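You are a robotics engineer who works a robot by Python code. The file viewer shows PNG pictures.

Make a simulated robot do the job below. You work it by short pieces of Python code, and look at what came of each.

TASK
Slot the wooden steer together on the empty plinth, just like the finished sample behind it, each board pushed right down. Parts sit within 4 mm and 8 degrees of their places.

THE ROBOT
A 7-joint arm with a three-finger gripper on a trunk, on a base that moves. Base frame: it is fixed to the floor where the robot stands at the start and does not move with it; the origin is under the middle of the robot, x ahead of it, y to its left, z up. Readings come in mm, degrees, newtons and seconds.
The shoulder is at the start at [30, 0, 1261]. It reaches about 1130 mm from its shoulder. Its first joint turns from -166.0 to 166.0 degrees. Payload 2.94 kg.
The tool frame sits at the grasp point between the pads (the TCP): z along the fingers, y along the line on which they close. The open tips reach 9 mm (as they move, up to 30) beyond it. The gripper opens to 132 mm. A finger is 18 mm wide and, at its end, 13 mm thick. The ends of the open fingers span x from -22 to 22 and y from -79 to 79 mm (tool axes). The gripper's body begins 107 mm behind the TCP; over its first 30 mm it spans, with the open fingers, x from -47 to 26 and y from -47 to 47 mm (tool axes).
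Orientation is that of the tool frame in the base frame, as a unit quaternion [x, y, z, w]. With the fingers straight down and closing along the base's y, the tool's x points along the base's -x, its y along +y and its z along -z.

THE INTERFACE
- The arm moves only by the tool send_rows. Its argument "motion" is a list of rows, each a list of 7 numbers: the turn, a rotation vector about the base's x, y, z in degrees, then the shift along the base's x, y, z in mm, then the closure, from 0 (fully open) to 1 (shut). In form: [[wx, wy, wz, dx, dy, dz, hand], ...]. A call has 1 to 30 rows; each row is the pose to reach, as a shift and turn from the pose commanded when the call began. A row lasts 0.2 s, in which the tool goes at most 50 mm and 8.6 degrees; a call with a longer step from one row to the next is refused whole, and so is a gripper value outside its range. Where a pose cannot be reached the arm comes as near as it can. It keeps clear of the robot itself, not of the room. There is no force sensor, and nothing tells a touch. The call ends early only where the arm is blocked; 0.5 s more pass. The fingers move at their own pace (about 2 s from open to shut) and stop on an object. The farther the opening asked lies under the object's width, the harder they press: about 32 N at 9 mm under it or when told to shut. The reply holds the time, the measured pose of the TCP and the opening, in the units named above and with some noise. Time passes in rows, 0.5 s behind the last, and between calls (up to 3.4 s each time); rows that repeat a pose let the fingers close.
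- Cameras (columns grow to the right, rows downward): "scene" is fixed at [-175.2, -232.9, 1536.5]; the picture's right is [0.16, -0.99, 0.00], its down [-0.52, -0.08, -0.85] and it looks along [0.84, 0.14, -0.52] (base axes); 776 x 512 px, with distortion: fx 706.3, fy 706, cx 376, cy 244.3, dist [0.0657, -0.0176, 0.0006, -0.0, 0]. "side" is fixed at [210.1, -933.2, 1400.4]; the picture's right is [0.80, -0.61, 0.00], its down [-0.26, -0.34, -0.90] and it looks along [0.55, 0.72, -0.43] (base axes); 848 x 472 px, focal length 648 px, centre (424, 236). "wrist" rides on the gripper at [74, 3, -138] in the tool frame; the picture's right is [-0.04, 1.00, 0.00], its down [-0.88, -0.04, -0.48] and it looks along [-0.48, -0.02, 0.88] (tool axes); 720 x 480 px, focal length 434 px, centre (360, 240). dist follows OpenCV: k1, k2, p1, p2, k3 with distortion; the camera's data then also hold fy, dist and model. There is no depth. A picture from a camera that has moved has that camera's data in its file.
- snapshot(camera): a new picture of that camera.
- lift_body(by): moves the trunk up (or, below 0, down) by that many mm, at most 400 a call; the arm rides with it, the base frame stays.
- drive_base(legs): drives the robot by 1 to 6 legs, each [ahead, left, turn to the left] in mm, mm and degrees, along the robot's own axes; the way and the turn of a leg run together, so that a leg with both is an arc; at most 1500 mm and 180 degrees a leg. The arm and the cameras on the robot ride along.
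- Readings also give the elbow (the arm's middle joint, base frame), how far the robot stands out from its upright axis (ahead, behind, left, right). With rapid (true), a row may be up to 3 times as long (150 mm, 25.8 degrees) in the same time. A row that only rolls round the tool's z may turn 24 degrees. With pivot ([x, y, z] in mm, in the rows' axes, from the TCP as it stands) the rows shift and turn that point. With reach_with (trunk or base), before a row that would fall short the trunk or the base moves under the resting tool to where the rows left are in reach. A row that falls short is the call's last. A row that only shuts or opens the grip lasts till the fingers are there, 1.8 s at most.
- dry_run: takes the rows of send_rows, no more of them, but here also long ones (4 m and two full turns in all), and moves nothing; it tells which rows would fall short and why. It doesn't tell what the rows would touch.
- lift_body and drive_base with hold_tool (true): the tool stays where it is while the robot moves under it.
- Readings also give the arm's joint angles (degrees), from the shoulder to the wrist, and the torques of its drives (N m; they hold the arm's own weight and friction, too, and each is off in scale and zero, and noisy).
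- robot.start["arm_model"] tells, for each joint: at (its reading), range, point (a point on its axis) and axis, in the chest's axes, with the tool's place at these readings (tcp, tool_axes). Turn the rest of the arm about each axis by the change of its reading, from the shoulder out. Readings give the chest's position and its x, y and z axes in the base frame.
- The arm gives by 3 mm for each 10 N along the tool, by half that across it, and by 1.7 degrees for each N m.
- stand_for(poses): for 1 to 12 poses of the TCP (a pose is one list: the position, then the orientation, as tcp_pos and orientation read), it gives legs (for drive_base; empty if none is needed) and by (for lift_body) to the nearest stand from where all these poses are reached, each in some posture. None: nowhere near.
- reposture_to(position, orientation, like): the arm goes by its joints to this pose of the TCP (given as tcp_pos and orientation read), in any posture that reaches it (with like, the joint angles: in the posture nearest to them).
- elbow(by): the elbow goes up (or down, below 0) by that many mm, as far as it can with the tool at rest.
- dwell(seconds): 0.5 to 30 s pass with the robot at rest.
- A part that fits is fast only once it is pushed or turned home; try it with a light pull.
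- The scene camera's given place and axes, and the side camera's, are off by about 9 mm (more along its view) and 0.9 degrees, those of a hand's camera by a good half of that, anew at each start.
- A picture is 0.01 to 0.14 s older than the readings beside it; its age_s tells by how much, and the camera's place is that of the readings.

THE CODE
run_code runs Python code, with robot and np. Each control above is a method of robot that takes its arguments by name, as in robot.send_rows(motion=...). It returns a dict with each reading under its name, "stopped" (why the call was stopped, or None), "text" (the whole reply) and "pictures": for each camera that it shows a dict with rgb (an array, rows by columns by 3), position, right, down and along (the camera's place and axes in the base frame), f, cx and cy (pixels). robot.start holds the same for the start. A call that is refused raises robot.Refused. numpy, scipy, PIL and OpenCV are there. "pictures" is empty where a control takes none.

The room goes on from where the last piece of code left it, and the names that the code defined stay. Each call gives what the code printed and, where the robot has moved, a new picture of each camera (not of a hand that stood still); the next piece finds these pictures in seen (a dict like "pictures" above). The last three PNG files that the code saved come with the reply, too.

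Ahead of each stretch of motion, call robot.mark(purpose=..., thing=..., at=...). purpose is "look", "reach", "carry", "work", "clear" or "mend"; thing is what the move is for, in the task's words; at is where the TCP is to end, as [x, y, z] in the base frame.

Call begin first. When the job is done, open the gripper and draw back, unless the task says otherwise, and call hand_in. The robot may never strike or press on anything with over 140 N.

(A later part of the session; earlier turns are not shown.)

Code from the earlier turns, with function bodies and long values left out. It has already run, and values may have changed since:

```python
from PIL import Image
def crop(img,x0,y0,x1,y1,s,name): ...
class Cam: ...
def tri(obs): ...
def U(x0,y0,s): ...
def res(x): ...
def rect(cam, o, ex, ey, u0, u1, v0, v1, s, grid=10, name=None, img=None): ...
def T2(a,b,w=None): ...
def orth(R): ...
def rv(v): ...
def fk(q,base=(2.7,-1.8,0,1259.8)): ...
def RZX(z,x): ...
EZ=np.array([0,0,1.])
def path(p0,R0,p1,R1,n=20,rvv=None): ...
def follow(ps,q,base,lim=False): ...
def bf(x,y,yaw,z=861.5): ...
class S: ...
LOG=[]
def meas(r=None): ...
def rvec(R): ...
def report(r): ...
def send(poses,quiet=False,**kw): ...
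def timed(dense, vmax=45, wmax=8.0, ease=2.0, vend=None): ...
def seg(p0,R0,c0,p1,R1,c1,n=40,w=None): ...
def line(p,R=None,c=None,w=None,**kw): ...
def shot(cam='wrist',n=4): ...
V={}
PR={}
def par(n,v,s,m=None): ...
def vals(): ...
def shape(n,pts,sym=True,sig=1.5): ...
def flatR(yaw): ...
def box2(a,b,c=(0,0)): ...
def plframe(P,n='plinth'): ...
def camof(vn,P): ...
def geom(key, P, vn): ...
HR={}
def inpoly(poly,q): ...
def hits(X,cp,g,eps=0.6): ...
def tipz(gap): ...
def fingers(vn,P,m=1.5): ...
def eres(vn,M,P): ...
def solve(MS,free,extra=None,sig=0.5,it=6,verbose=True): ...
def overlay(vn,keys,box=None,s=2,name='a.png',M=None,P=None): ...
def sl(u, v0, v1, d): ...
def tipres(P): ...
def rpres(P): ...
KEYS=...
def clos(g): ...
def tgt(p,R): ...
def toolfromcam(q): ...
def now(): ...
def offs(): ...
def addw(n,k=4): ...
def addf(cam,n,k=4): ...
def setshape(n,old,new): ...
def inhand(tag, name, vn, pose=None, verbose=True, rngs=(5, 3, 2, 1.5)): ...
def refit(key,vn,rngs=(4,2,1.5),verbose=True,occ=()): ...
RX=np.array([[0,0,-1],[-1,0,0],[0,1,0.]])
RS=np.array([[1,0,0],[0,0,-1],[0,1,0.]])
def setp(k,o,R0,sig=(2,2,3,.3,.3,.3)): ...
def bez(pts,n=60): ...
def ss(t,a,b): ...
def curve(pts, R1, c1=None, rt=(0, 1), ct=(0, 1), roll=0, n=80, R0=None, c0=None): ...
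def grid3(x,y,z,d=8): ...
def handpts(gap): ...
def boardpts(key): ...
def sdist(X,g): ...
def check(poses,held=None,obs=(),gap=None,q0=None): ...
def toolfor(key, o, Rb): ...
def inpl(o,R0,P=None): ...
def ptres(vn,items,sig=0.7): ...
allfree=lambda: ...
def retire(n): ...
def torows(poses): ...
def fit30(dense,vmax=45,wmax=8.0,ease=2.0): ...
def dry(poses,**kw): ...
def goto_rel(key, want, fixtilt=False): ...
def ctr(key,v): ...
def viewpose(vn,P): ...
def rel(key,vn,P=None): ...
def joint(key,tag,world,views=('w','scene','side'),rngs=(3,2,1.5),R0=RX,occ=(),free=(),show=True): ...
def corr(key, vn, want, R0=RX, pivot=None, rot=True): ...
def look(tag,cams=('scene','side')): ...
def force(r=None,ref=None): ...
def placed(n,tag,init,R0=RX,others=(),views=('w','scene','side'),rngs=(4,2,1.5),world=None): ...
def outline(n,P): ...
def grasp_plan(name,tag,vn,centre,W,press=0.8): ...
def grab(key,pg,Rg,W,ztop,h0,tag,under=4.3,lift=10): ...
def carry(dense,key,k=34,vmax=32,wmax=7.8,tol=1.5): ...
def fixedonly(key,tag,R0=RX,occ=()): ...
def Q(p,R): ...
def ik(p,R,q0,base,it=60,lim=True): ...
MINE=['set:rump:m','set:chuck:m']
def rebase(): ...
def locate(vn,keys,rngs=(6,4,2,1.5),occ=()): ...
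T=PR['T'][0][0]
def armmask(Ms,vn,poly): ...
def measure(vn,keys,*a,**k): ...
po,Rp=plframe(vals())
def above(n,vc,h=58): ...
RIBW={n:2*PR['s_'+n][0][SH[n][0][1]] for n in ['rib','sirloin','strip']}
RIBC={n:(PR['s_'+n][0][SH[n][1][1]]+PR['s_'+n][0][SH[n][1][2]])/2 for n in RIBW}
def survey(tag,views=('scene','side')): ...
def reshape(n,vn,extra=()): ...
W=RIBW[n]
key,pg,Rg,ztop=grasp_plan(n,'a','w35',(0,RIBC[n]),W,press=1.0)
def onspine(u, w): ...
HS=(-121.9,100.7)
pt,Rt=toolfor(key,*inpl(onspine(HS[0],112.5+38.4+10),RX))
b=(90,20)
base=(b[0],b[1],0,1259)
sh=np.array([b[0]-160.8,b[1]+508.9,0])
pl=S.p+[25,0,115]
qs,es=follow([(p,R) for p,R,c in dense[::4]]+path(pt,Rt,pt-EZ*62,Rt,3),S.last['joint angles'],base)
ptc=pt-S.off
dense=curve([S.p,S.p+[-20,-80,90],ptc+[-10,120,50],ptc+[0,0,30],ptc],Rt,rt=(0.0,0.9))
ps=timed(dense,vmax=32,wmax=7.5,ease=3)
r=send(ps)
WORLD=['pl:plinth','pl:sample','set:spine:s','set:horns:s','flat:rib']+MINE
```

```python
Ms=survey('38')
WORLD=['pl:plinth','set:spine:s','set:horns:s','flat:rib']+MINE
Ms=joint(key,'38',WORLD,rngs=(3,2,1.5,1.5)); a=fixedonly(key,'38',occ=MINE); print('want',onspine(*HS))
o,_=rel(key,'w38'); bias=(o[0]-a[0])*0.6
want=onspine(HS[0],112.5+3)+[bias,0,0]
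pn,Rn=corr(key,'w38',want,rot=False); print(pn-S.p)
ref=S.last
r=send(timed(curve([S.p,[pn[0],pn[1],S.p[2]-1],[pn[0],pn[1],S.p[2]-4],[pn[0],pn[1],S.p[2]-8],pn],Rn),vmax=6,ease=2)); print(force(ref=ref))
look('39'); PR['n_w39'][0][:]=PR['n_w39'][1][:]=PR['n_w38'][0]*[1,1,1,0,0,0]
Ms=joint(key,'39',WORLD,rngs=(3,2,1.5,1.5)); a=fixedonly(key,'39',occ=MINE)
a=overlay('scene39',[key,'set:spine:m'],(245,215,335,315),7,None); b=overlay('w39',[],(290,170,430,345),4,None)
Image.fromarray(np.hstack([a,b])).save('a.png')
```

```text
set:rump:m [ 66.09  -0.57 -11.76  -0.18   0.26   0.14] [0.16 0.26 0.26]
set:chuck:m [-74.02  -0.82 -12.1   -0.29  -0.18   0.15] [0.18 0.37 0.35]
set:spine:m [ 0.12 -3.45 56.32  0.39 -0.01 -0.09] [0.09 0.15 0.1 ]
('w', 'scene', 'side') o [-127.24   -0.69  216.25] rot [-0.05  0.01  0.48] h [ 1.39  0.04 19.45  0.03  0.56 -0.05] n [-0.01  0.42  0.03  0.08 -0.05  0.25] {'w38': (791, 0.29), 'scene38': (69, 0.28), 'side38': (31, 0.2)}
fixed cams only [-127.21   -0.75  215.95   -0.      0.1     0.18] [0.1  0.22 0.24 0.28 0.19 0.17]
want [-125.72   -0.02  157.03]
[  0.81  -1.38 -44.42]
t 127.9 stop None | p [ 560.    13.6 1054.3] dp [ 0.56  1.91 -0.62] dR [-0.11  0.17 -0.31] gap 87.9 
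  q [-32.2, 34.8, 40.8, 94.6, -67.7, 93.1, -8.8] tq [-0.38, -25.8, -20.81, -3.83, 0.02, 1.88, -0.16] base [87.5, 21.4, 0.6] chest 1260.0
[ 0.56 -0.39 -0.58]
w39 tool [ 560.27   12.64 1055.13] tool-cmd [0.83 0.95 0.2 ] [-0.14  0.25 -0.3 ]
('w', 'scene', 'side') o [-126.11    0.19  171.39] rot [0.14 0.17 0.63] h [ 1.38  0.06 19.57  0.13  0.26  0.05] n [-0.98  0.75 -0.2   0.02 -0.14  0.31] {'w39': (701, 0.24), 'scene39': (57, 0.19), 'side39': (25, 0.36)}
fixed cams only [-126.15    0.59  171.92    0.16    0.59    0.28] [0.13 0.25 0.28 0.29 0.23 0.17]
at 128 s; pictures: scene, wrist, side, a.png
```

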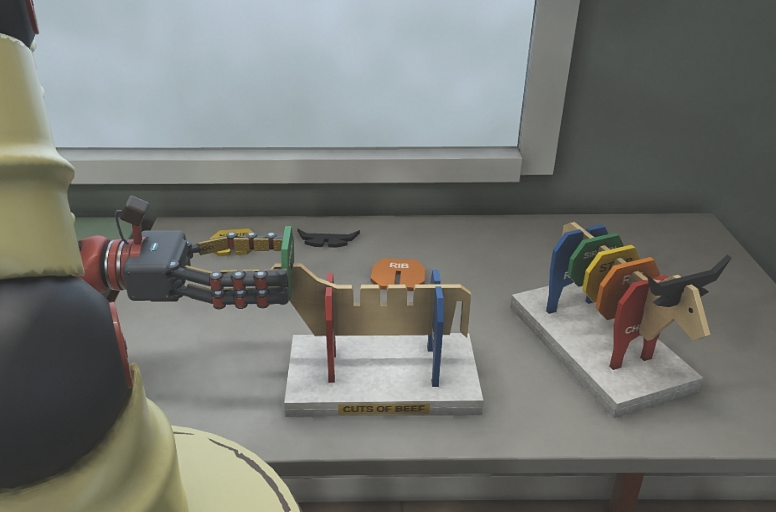

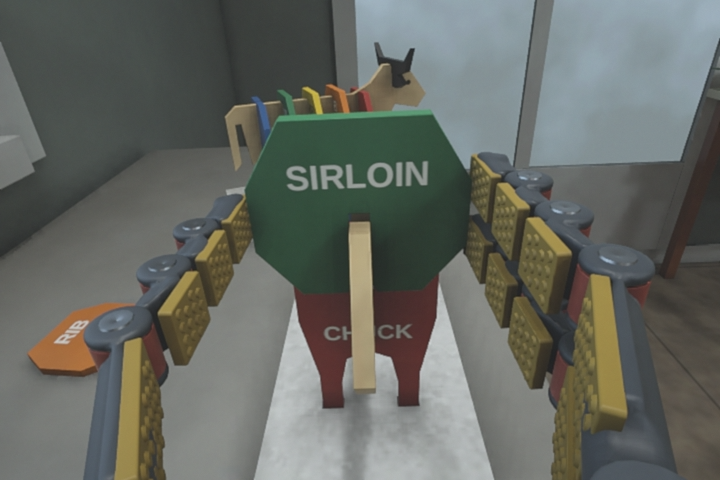

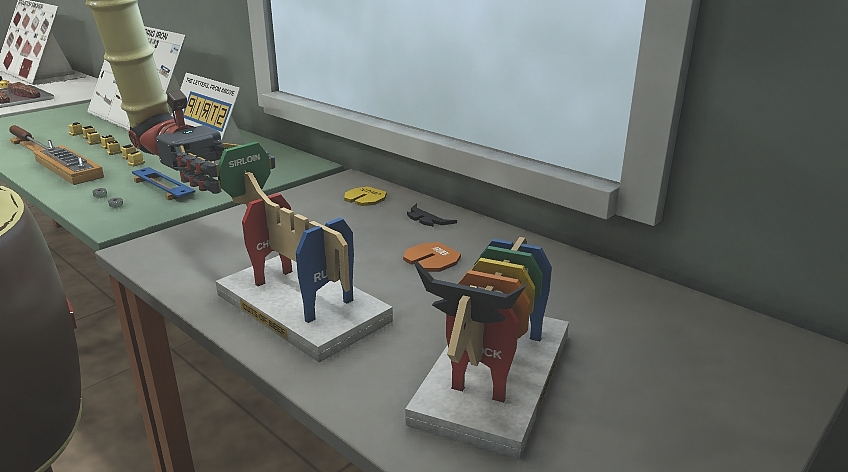

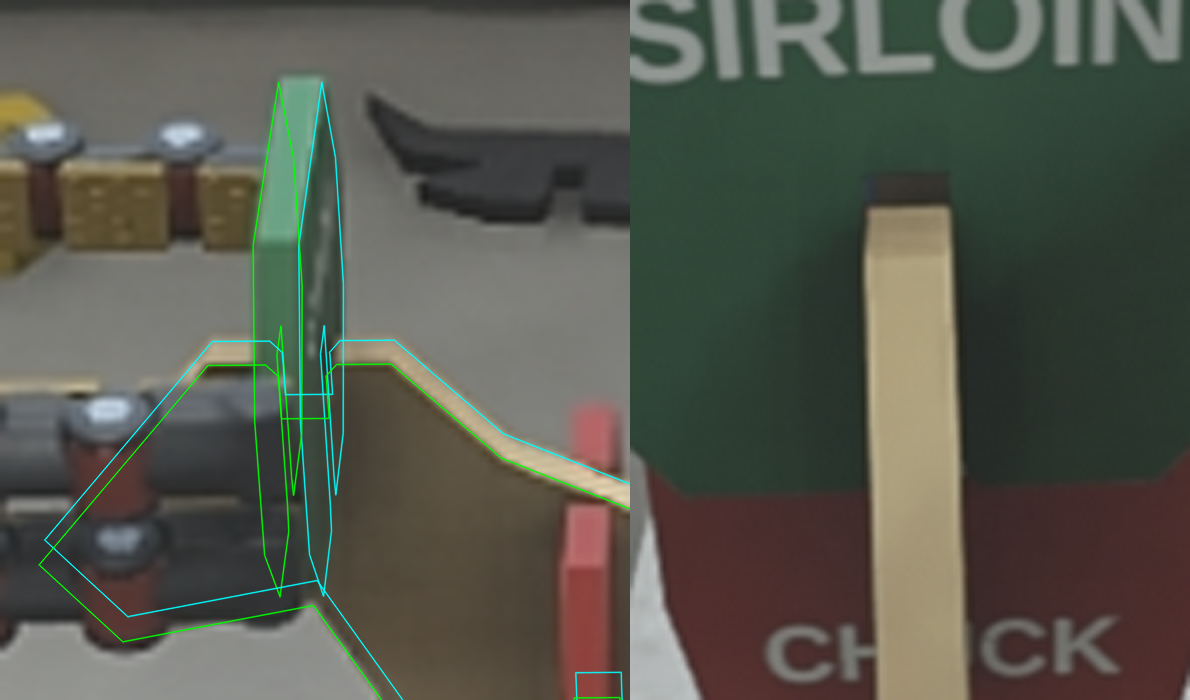

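```python
def seat(d,ref):
    r=send(line(S.p+d,vmax=4,ease=1)); F=force(ref=ref); print('F',F); return F
F=seat(-EZ*15+Rp[:,0]*0.4,ref)
look('40'); PR['n_w40'][0][:]=PR['n_w40'][1][:]=PR['n_w39'][0]*[1,1,1,0,0,0]
Ms=joint(key,'40',WORLD,rngs=(3,2,1.5,1.5)); o,Rr=rel(key,'w40')
if o[2]<158.3:
    robot.mark(purpose='clear',thing='sirloin board',at=[float(x) for x in S.p-Rp[:,0]*25])
    r=send([(S.p,S.R,clos(W+14))]); look('41'); PR['n_w41'][0][:]=PR['n_w41'][1][:]=PR['n_w40'][0]*[1,1,1,0,0,0]
    Ms=placed('sirloin','41',o,world=WORLD)
RT=RZX([0,0,-1],-Rp[:,1]); DEPTH=8.5; TIPX=0.9
def toppose(n,gap=8):
    P=vals(); _,o,Rb,_=geom('set:%s:m'%n,P,None); top=outline(n,P)[:,1].max()
    return o+Rb@[0,top,-T/2]+EZ*(tipz(gap)+TIPX-DEPTH)
def to_top(n,S_off):
    pg=toppose(n)+EZ*4-S_off; u=Rp[:,0]
    d1=curve([S.p,S.p-u*30,S.p-u*35+EZ*25],S.R,n=10)
    d2=curve([d1[-1][0],d1[-1][0]-u*8+EZ*60,pg-u*25+EZ*60,pg+EZ*45,pg],RT,clos(27),rt=(0,0.8),ct=(0.2,0.7),n=70)
    return timed(d1+d2[1:],vmax=25,wmax=8,ease=2)
p,R=viewpose('w41',vals()); S.off=p-S.p; print(S.off)
ps=to_top('sirloin',S.off); check(ps,None,MINE+['set:sirloin:m']); dry(ps)
```

```text
t 129.1 stop None | p [ 560.5   12.5 1040.8] dp [0.99 1.2  0.88] dR [-0.34  0.15 -0.31] gap 87.9 
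  q [-32.2, 36.8, 41.2, 93.2, -67.7, 92.9, -7.9] tq [-0.6, -25.76, -20.09, -3.38, 0.02, 1.33, -0.16] base [87.5, 21.4, 0.6] chest 1260.0
F [ 0.44 -0.37  1.36]
w40 tool [ 561.35   11.03 1041.57] tool-cmd [ 1.84 -0.26  1.65] [-0.33  0.24 -0.23]
('w', 'scene', 'side') o [-125.72    0.25  156.31] rot [ 0.48 -0.07  0.51] h [ 1.45 -0.09 19.47  0.03  0.28  0.37] n [-2.06  1.86 -1.87 -0.01 -0.19  0.22] {'w40': (743, 0.28), 'scene40': (49, 0.21), 'side40': (25, 0.39)}
t 130.3 stop None | p [ 559.9   11.6 1039.6] dp [ 0.39  0.3  -0.32] dR [-0.3   0.32 -0.37] gap 102.5 
  q [-32.2, 36.9, 41.2, 93.2, -67.7, 92.9, -7.9] tq [-0.76, -25.64, -20.05, -3.03, 0.05, 1.75, -0.08] base [87.5, 21.4, 0.6] chest 1260.0
w41 tool [ 560.41   12.04 1040.78] tool-cmd [0.9  0.75 0.86] [-0.32  0.19 -0.23]
sirloin [-125.69    0.17  156.82    0.47   -0.46    0.51] sd [0.08 0.04 0.14 0.07 0.1  0.1 ] {'w41': (759, 0.28), 'scene41': (51, 0.19), 'side41': (25, 0.31)}
[-0.44  1.16 -1.06]
21 rows; close: {('hand', 'set:spine:m'): (21.5, 20), ('hand', 'set:sirloin:m'): (7.3, 0)}
 q end [  5.09 -13.46  52.78  94.18   0.05  46.68 -14.44] 
 margin [128.32  68.69  42.2   52.82  96.52  19.69 157.56] err 0.0 max step [3.7  4.51 1.38 1.72 5.85 4.16 3.05]
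every row is in reach
at 130 s; pictures: scene, wrist, side
```

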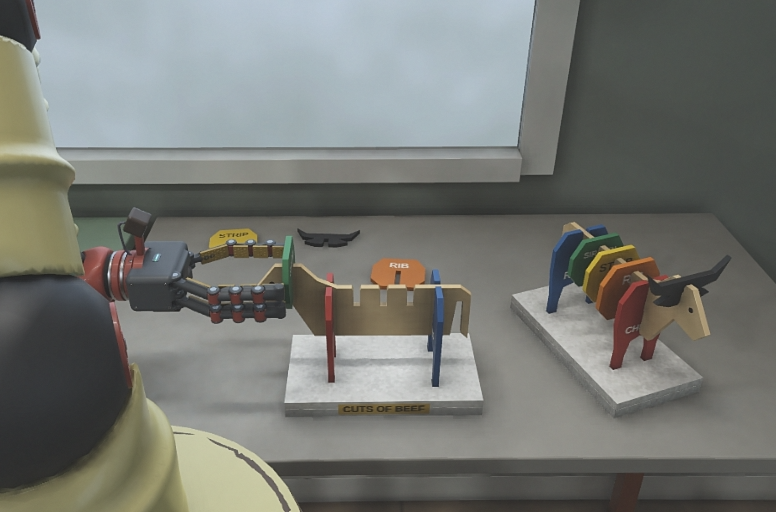

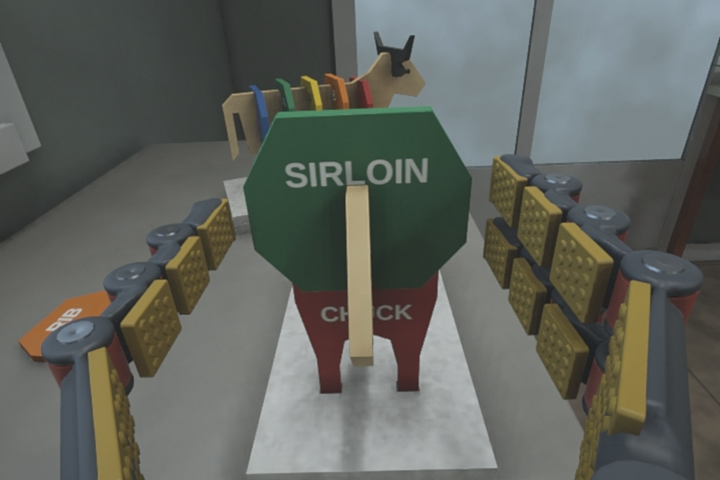

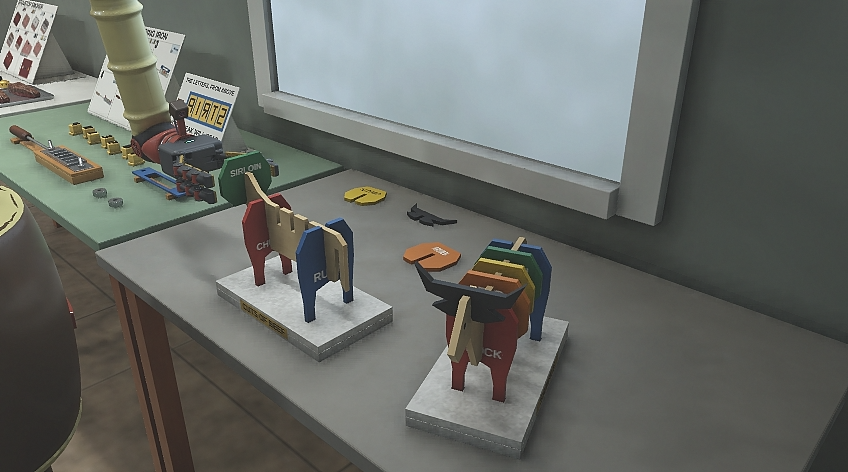

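```python
robot.mark(purpose='reach',thing='sirloin board',at=[float(x) for x in toppose('sirloin')])
r=send(ps); look('42'); PR['n_w42'][0][:]=PR['n_w42'][1][:]=[-1,0.5,-1,0,0,0]
WT=['pl:plinth','flat:rib','flat:horns','flat:strip']+MINE
M=locate('w42',WT+['set:sirloin:m'],rngs=(5,3,2,1.5))
p,R=viewpose('w42',vals()); print('err',(toppose('sirloin')-p)@Rp,rvec(RT@R.T))
overlay('w42',WT+['set:sirloin:m'],None,2,'a.png',M);
```

```text
t 135.6 stop None | p [ 563.9   -8.5 1105. ] dp [0.29 2.58 0.3 ] dR [ 0.1   0.12 -0.04] gap 27.7 
  q [4.6, -3.7, 35.3, 106.5, 0.1, 41.9, -14.1] tq [-1.01, -17.28, -23.6, -11.12, 0.31, -0.08, -0.01] base [87.5, 21.4, 0.6] chest 1261.7
w42 tool [ 563.09   -8.33 1103.74] tool-cmd [-0.53  2.74 -0.96] [-0.17  0.11 -0.05]
w42 [ 0.9  -1.47  2.08 -0.12 -0.01  0.18] 967 0.27
err [-0.03 -0.82 -6.19] [ 0.28 -0.1  -0.13]
at 136 s; pictures: scene, wrist, side, a.png
```

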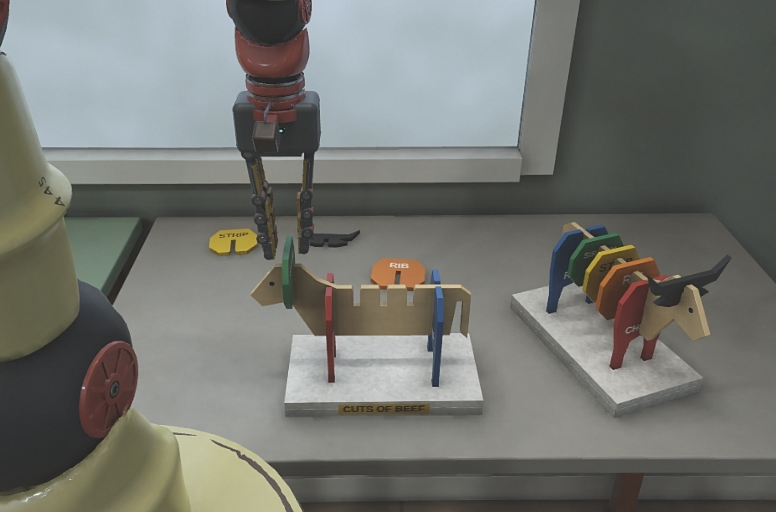

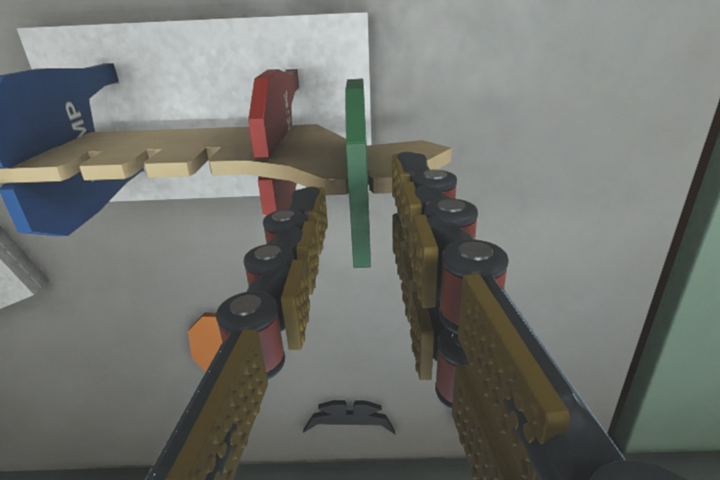

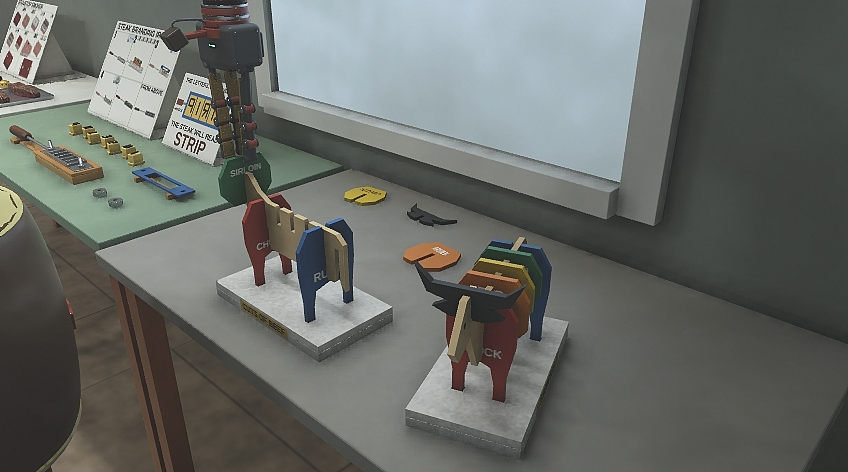

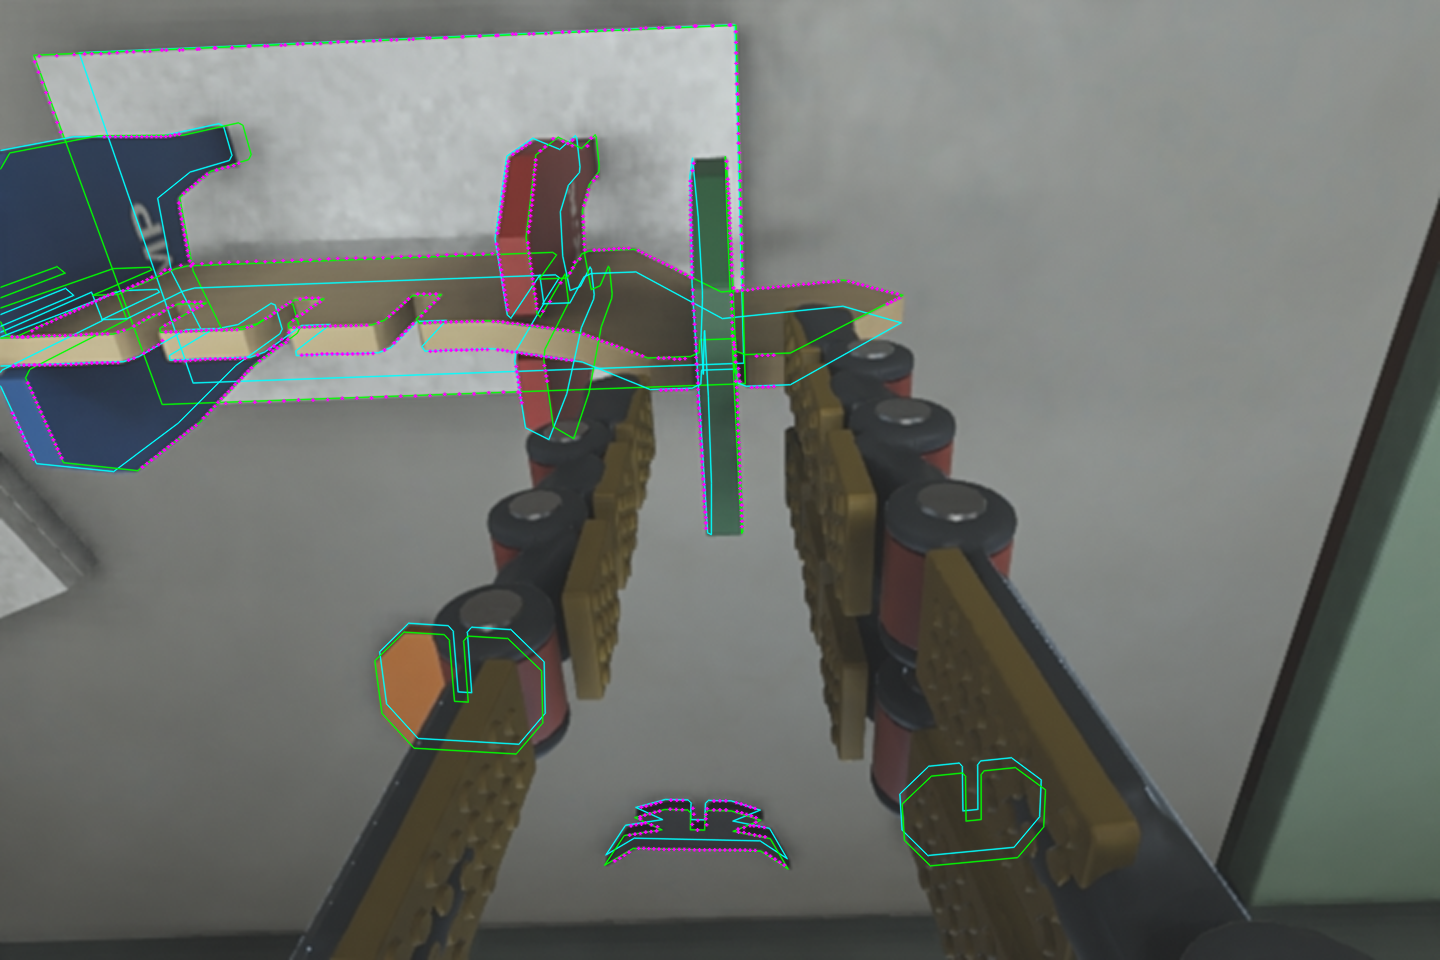

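```python
SLOT={'rib':-35.35,'strip':-0.15,'sirloin':35.25}
def top_take(n,tag,vn):
    p,R=viewpose(vn,vals()); pg=S.p+toppose(n)-p
    r=send(line(pg,vmax=4,ease=1,c=clos(20))+[(pg,S.R,clos(3))])
    addw('w'+tag); PR['n_w'+tag][0][:]=PR['n_w'+tag][1][:]=PR['n_'+vn][0]*[1,1,1,0,0,0]
    locate('w'+tag,WT,rngs=(3,2,1.5),occ=['set:%s:m'%n])
    P=vals(); inhand('t',n,'w'+tag,pose=geom('set:%s:m'%n,P,None)[1:3],rngs=(2,1.5)); return 'hand:%s:t'%n
def top_carry(n,key,vn):
    bot=-outline(n,vals())[:,1].min(); u=Rp[:,0]
    pn,Rn=corr(key,vn,onspine(SLOT[n],78.5+bot+9),rot=False)
    up=112.5-100.7+bot+9
    d1=seg(S.p,S.R,S.c,S.p+EZ*(up-6),S.R,S.c,n=10)
    d2=curve([d1[-1][0],d1[-1][0]+EZ*14,d1[-1][0]+EZ*14+u*30,[pn[0],pn[1],d1[-1][0][2]+6],pn],S.R,n=40)
    return timed(d1+d2[1:],vmax=16,ease=2),pn
key=top_take('sirloin','43','w42')
ps,pn=top_carry('sirloin',key,'w43'); check(ps,key,MINE,8)
if 6<S.last['finger_gap']<9.5 and dry(ps):
    robot.mark(purpose='carry',thing='sirloin board',at=[float(x) for x in pn-EZ*75])
    r=send(ps); look('44'); PR['n_w44'][0][:]=PR['n_w44'][1][:]=PR['n_w43'][0]*[1,1,1,0,0,0]
    Ms=joint(key,'44',WT,rngs=(3,2,1.5,1.5)); a=fixedonly(key,'44',occ=MINE); print('want',onspine(SLOT['sirloin'],50.3))
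    overlay('w44',[key]+WT,(180,0,560,330),3,'a.png');
```

```text
t 137.6 stop None | p [ 562.9   -9.6 1097.3] dp [ 0.1   1.58 -1.21] dR [-0.09 -0.24  0.07] gap 7.9 
  q [4.8, -3.6, 35.8, 106.8, 0.0, 40.7, -14.3] tq [-0.34, -17.19, -24.25, -10.94, 0.39, -0.02, -0.08] base [87.5, 21.4, 0.6] chest 1261.7
w43 tool [ 562.45   -9.95 1096.71] tool-cmd [-0.35  1.24 -1.8 ] [-0.22  0.04 -0.11]
w43 [ 0.54 -0.59  0.93 -0.27 -0.28  0.16] 737 0.25
hand:sirloin:t w43 [ 0.38  4.98 42.28 -0.78 -3.1  -0.2 ] sd [0.37 0.1  1.3  0.06 1.82 0.18] n 83 res 0.14
17 rows; close: {('hand', 'set:spine:m'): (21.1, 0), ('held', 'set:rump:m'): (28.1, 16), ('held', 'set:spine:m'): (0.1, 1)}
 q end [ 22.44  -4.35  49.65  85.28  -0.02  49.6  -31.75] 
 margin [141.56  68.91  45.15  44.69 163.94  61.15 140.25] err 0.0 max step [1.86 2.97 3.02 2.48 0.01 2.65 1.85]
every row is in reach
t 141.9 stop None | p [ 589.3 -165.2 1109.9] dp [-0.85  1.09 -0.3 ] dR [ 0.33  0.14 -0.04] gap 7.9 
  q [22.4, 3.8, 32.9, 97.8, 0.3, 45.4, -32.1] tq [-1.2, -21.94, -26.18, -10.86, 0.43, 0.04, -0.01] base [87.5, 21.4, 0.6] chest 1260.7
w44 tool [ 589.39 -165.97 1108.79] tool-cmd [-0.76  0.32 -1.41] [ 0.17  0.11 -0.09]
('w', 'scene', 'side') o [ 33.77  -0.06 180.74] rot [1.8  0.85 0.24] h [-0.12  4.94 45.43 -0.86 -1.74 -0.22] n [ 1.35 -2.32  2.14 -0.18 -0.17  0.11] {'w44': (924, 0.19), 'scene44': (49, 0.3), 'side44': (36, 0.34)}
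fixed cams only [ 33.62   0.34 180.24   1.68   0.17   0.51] [0.14 0.17 0.35 0.29 0.29 0.23]
want [ 31.44   0.08 106.65]
at 142 s; pictures: scene, wrist, side, a.png
```

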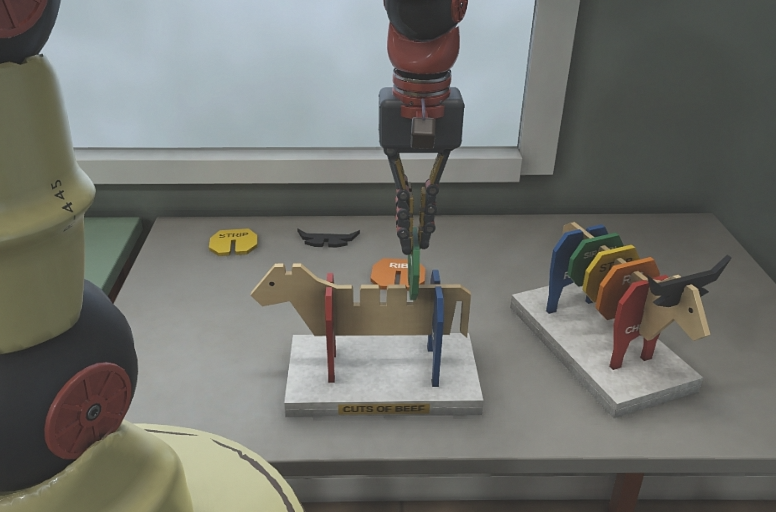

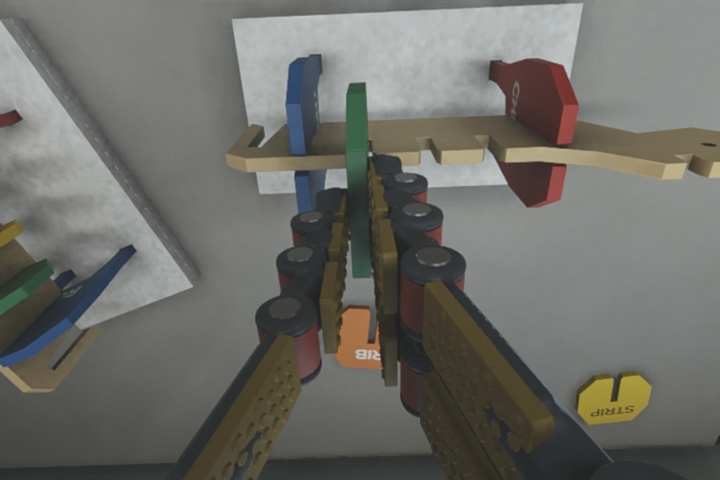

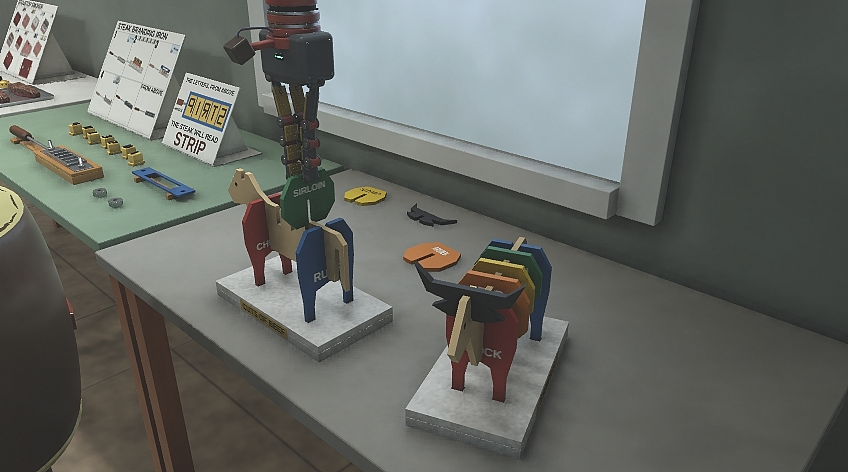

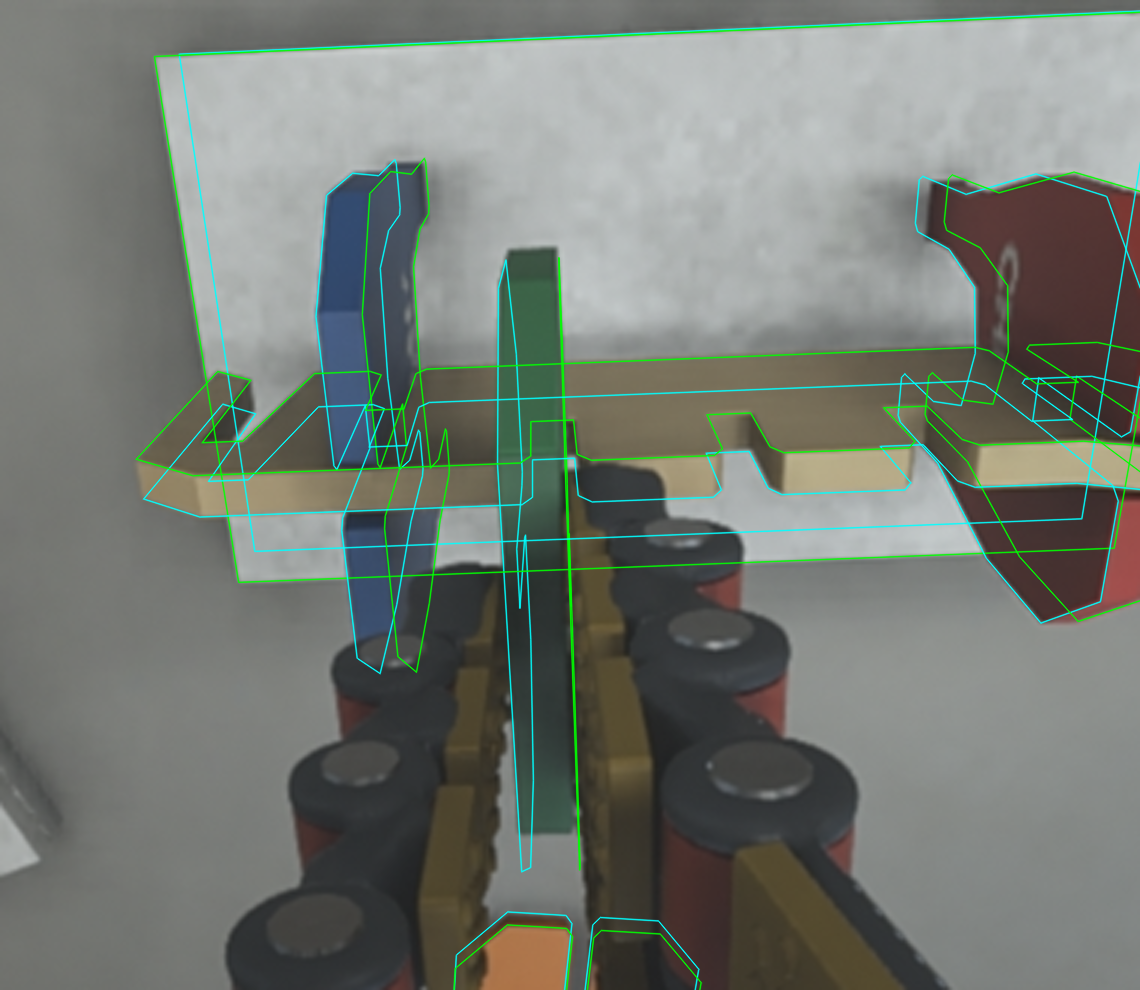

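```python
def top_h(n,vn):
    P=vals(); p,R=viewpose(vn,P); _,o,Rb,_=geom('set:%s:m'%n,P,None); k=n+':t'; HR[k]=np.round(R.T@Rb)
    h=np.r_[(o-p)@R,rvec((R.T@Rb)@HR[k].T)]; h[1]=T/2*np.sign(h[1]); h[3]=h[5]=0
    par('h_'+k,h,[.4,.4,.5,1,.4,.4]); print('in hand',h); return 'hand:'+k
key=top_h('sirloin','w43')
Ms=joint(key,'44',WT,rngs=(3,2,1.5,1.5)); a=fixedonly(key,'44',occ=MINE); print('want',onspine(SLOT['sirloin'],50.3)); print(force(ref=LOG[-2][3]))
a=overlay('w44',[key],(300,70,420,290),4,None); b=overlay('side44',[key],(265,155,350,265),8,None); c=overlay('scene44',[key],(385,215,445,325),8,None)
Image.fromarray(np.hstack([a,b,c])).save('a.png')
```

```text
in hand [-0.42  3.93 56.01  0.   -0.32  0.  ]
('w', 'scene', 'side') o [ 34.06   0.46 169.8 ] rot [ 0.26  1.38 -0.05] h [-0.63  4.65 56.37 -1.4  -0.2   0.07] n [ 1.34 -2.32  2.14 -0.18 -0.17  0.11] {'w44': (914, 0.19), 'scene44': (50, 0.19), 'side44': (69, 0.21)}
fixed cams only [ 33.96   0.51 169.67   0.2    1.42  -0.08] [0.12 0.15 0.22 0.27 0.25 0.19]
want [ 31.44   0.08 106.65]
[ 0.64 -0.96 -5.14]
at 142 s; pictures: a.png
```

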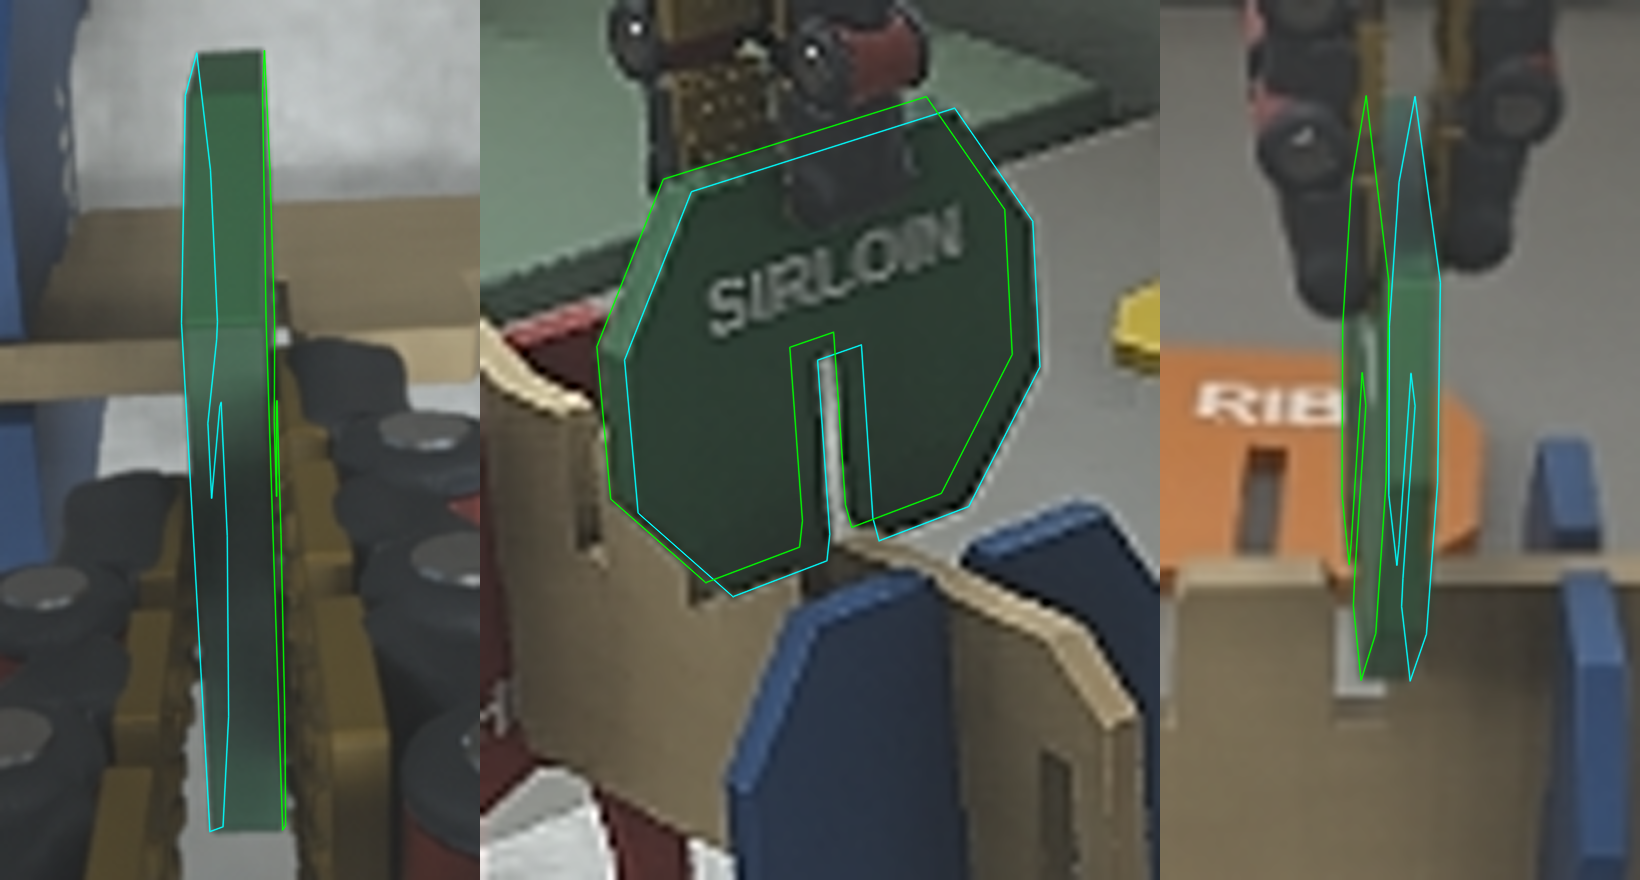

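```python
ref=S.last
pn,Rn=corr(key,'w44',onspine(SLOT['sirloin'],78.5+2.5),rot=False); print(pn-S.p)
r=send(timed(curve([S.p,[pn[0],pn[1],S.p[2]-2],[pn[0],pn[1],S.p[2]-8],pn],Rn),vmax=7,ease=2)); print(force(ref=ref))
def relook(tag,prev,world,key,**k):
    look(tag); PR['n_w'+tag][0][:]=PR['n_w'+tag][1][:]=PR['n_w'+prev][0]*[1,1,1,0,0,0]
    Ms=joint(key,tag,world,rngs=(3,2,1.5,1.5),**k); return rel(key,'w'+tag)[0]
o=relook('45','44',WT,key)
```

```text
[ -1.03   2.48 -32.45]
t 143.7 stop None | p [ 588.9 -163.8 1077.4] dp [-0.22  0.01 -0.35] dR [ 0.33  0.14 -0.04] gap 7.9 
  q [22.3, 5.4, 34.7, 98.1, 0.4, 41.6, -32.0] tq [-0.41, -21.64, -25.65, -10.98, 0.38, 0.02, -0.07] base [87.5, 21.4, 0.6] chest 1260.7
[0.12 0.72 0.58]
w45 tool [ 586.88 -165.84 1077.02] tool-cmd [-2.24 -2.03 -0.73] [0.01 0.06 0.01]
('w', 'scene', 'side') o [ 32.35  -0.69 138.23] rot [0.28 1.24 0.04] h [-0.11  4.66 56.15 -1.18 -0.27  0.18] n [ 3.   -0.94  2.13  0.05 -0.07  0.22] {'w45': (916, 0.25), 'scene45': (48, 0.5), 'side45': (42, 0.16)}
at 144 s; pictures: scene, wrist, side
```

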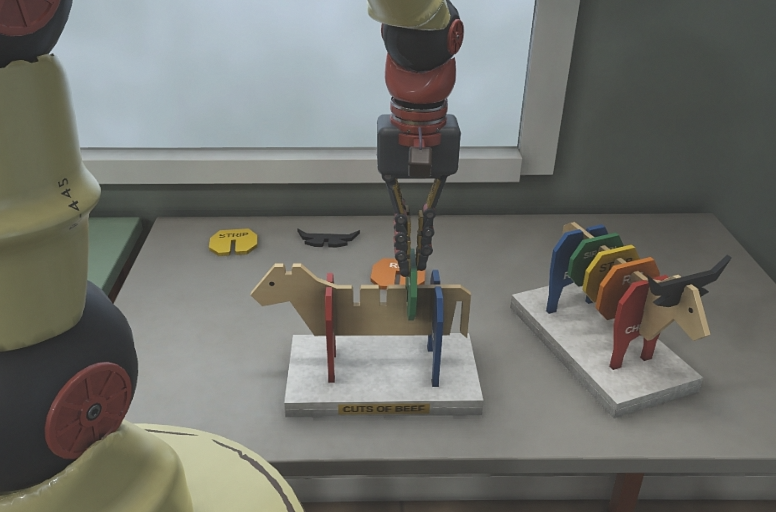

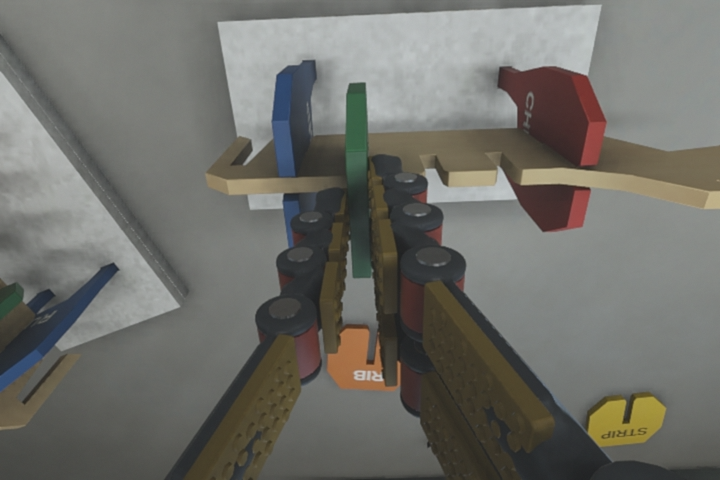

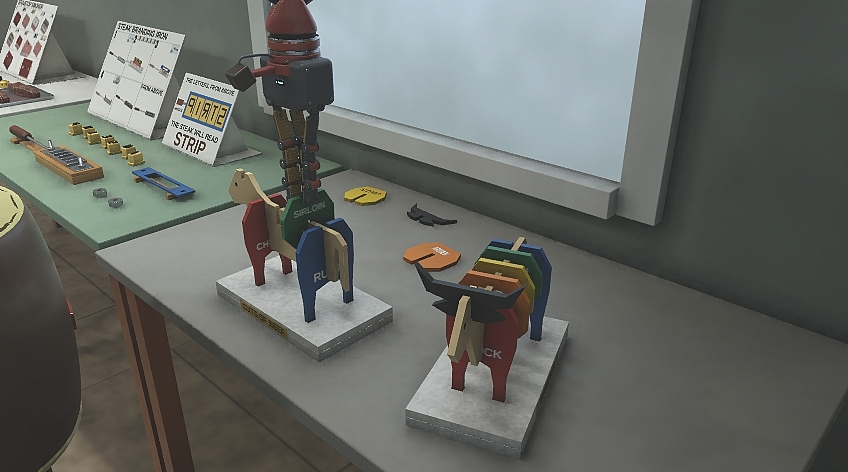

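```python
def slot_in(key,vn,u,w0,ref,over=1.5,first=10):
    o,_=rel(key,vn); want=onspine(u,w0); d=Rp@np.r_[(want-o)[:2],0]; dz=o[2]-want[2]
    r=send(timed(curve([S.p,S.p+d,S.p+d-EZ*3,S.p+d-EZ*first],S.R),vmax=3,ease=1)); F=force(ref=ref); print('F',F)
    if F[2]>4.5: return False
    r=send(line(S.p-EZ*(dz-first+over),vmax=5,ease=2)); print('F',force(ref=ref)); return True
robot.mark(purpose='work',thing='sirloin board',at=[float(x) for x in S.p-EZ*32])
slot_in(key,'w45',SLOT['sirloin'],50.3,ref)
o=relook('46','45',WT,key); a=fixedonly(key,'46',occ=MINE)
crop(V['side46']['rgb'],255,165,365,285,7,'a.png')
```

```text
t 145.1 stop None | p [ 588.8 -161.7 1068.1] dp [-0.92  1.08  0.35] dR [ 0.33  0.14 -0.04] gap 7.9 
  q [22.0, 6.1, 35.3, 98.0, 0.3, 40.5, -31.7] tq [-1.1, -22.12, -25.54, -10.21, 0.47, -0.1, -0.05] base [87.5, 21.4, 0.6] chest 1260.7
F [-0.29  0.02  1.28]
t 146.5 stop None | p [ 588.7 -162.1 1047.1] dp [-1.02  0.68  2.43] dR [ 0.22  0.13 -0.04] gap 7.9 
  q [21.9, 7.8, 36.3, 97.5, 0.2, 38.4, -31.5] tq [-1.69, -19.41, -22.59, -9.5, 0.59, -0.48, -0.07] base [87.5, 21.4, 0.6] chest 1261.0
F [-2.02 -0.26  7.61]
w46 tool [ 589.87 -162.39 1047.35] tool-cmd [0.15 0.39 2.68] [-0.08  0.11 -0.03]
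('w', 'scene', 'side') o [ 31.26   0.76 107.64] rot [ 0.37  1.12 -0.21] h [-1.09  4.59 56.31 -1.1  -0.32  0.04] n [ 0.22 -3.15  1.37  0.1  -0.15 -0.13] {'w46': (930, 0.24), 'scene46': (39, 0.35), 'side46': (19, 0.27)}
fixed cams only [ 30.76   1.3  107.42   0.37   1.21   0.11] [0.2  0.23 0.32 0.29 0.29 0.33]
at 147 s; pictures: scene, wrist, side, a.png
```

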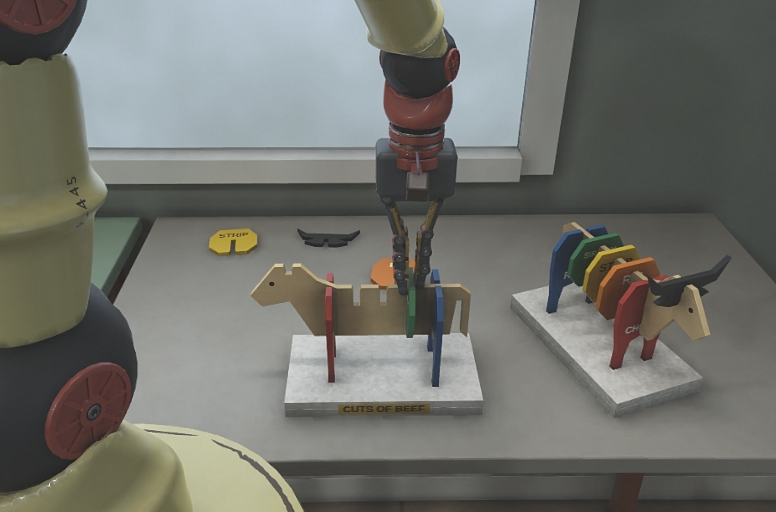

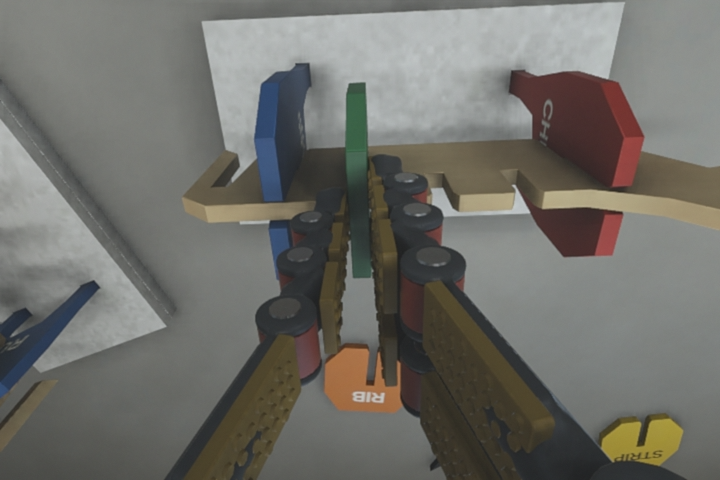

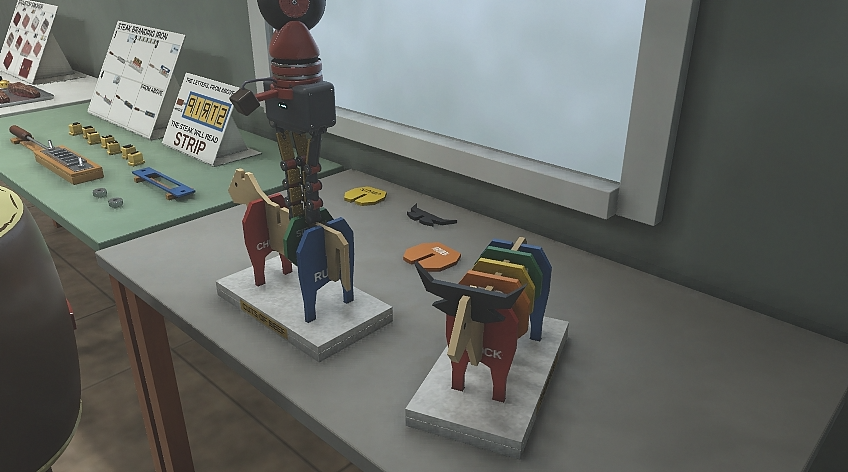

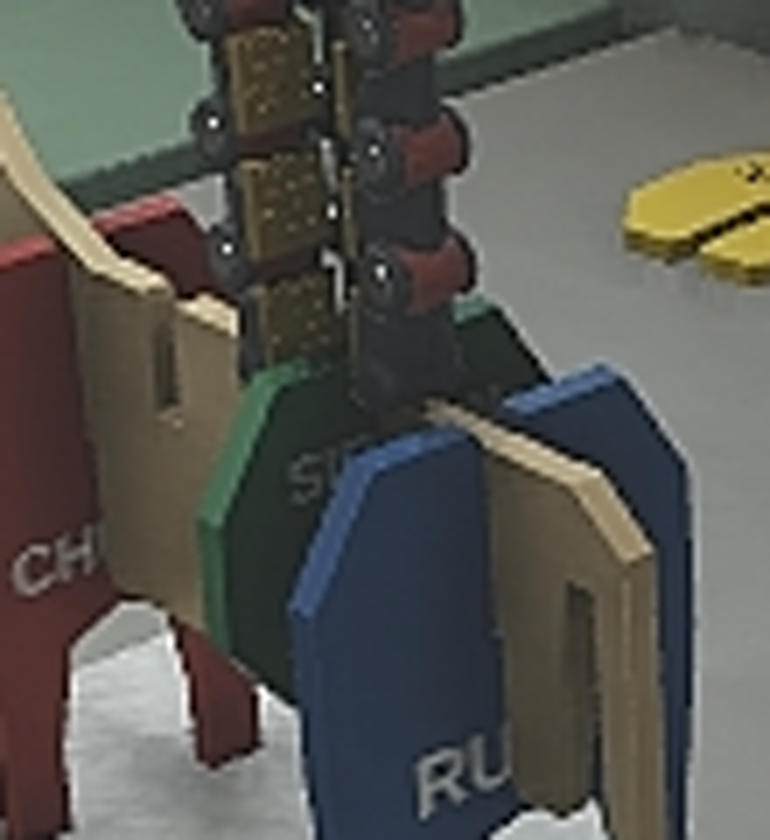

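```python
robot.mark(purpose='clear',thing='sirloin board',at=[float(x) for x in S.p+EZ*40])
p1=S.p+EZ*3.2
r=send([(p1,S.R,S.c),(p1,S.R,clos(18))])
p,R=viewpose('w46',vals()); S.off=np.array([0.3,-1,1.])
pg,ev=above('rib',RIBC['rib']); Rg=RZX([0,0,-1],ev); pgc=pg-S.off
setp('sirloin:m',onspine(SLOT['sirloin'],50.3),RX,(3,3,3,3,3,3)); MINE.append('set:sirloin:m')
d1=seg(S.p,S.R,S.c,S.p+EZ*25,S.R,S.c,n=8)
d2=curve([d1[-1][0],d1[-1][0]+EZ*50,[pgc[0]-60,pgc[1],1130],pgc+EZ*110,pgc],Rg,clos(RIBW['rib']+14),rt=(0.02,0.9),ct=(0.1,0.6),roll=180,n=70)
ps,rap=fit30(d1+d2[1:],vmax=30,wmax=8.2); check(ps,None,MINE); print(rap)
if dry(ps):
    robot.mark(purpose='reach',thing='rib board',at=[float(pg[0]),float(pg[1]),884.])
    r=send(ps,rapid=rap); look('47'); Ms=survey('47')
    PR['n_w47'][0][:]=PR['n_w47'][1][:]=[0,-1,0.5,0,0,0]; KEYS['w47']=['flat:rib','pl:plinth']; M=locate('w47',KEYS['w47'],rngs=(6,4,2,1.5),occ=MINE)
    overlay('w47',KEYS['w47'],(180,60,540,420),2,'a.png',M);
```

```text
t 147.6 stop None | p [ 589.7 -162.3 1048.1] dp [-0.02  0.48  0.23] dR [-0.01  0.11 -0.04] gap 17.1 
  q [21.8, 7.6, 36.3, 97.6, 0.1, 38.5, -31.3] tq [-0.91, -21.87, -24.62, -9.41, 0.52, -0.1, -0.07] base [87.5, 21.4, 0.6] chest 1260.4
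28 rows; close: {('hand', 'set:rump:m'): (12.0, 0), ('hand', 'set:spine:m'): (7.0, 0), ('hand', 'set:sirloin:m'): (2.8, 0)}
 q end [ 11.67  47.96  33.25  47.05   0.03  51.92 165.71] 
 margin [141.9   70.04  49.86  45.04 163.97  58.42   6.29] err 0.0 max step [0.95 3.83 2.08 3.56 0.   3.3  8.97]
False
every row is in reach
t 153.6 stop None | p [ 843.8 -117.5  913.4] dp [-1.22  1.19 -2.38] dR [-0.12  0.23  0.23] gap 105.5 
  q [11.3, 49.5, 24.7, 57.0, -0.1, 48.6, 165.8] tq [-0.42, -37.72, -30.13, -11.57, 0.29, -0.1, -0.08] base [87.5, 21.4, 0.6] chest 1261.3
w47 tool [ 844.8  -116.26  912.94] tool-cmd [-0.22  2.43 -2.85] [0.02 0.18 0.14]
set:rump:m [ 66.29   0.13 -11.78  -0.1    0.06   0.2 ] [0.16 0.25 0.27]
set:chuck:m [-74.04  -0.69 -12.07  -0.29  -0.18   0.17] [0.18 0.39 0.35]
set:spine:m [-0.04 -3.13 56.37  0.35  0.03  0.16] [0.09 0.15 0.1 ]
set:sirloin:m [ 31.02   0.69 106.77  -0.25  -0.06  -0.02] [0.15 0.29 0.43]
w47 [ 1.77 -2.42 -0.32 -0.28  0.27 -0.41] 358 0.23
at 154 s; pictures: scene, wrist, side, a.png
```

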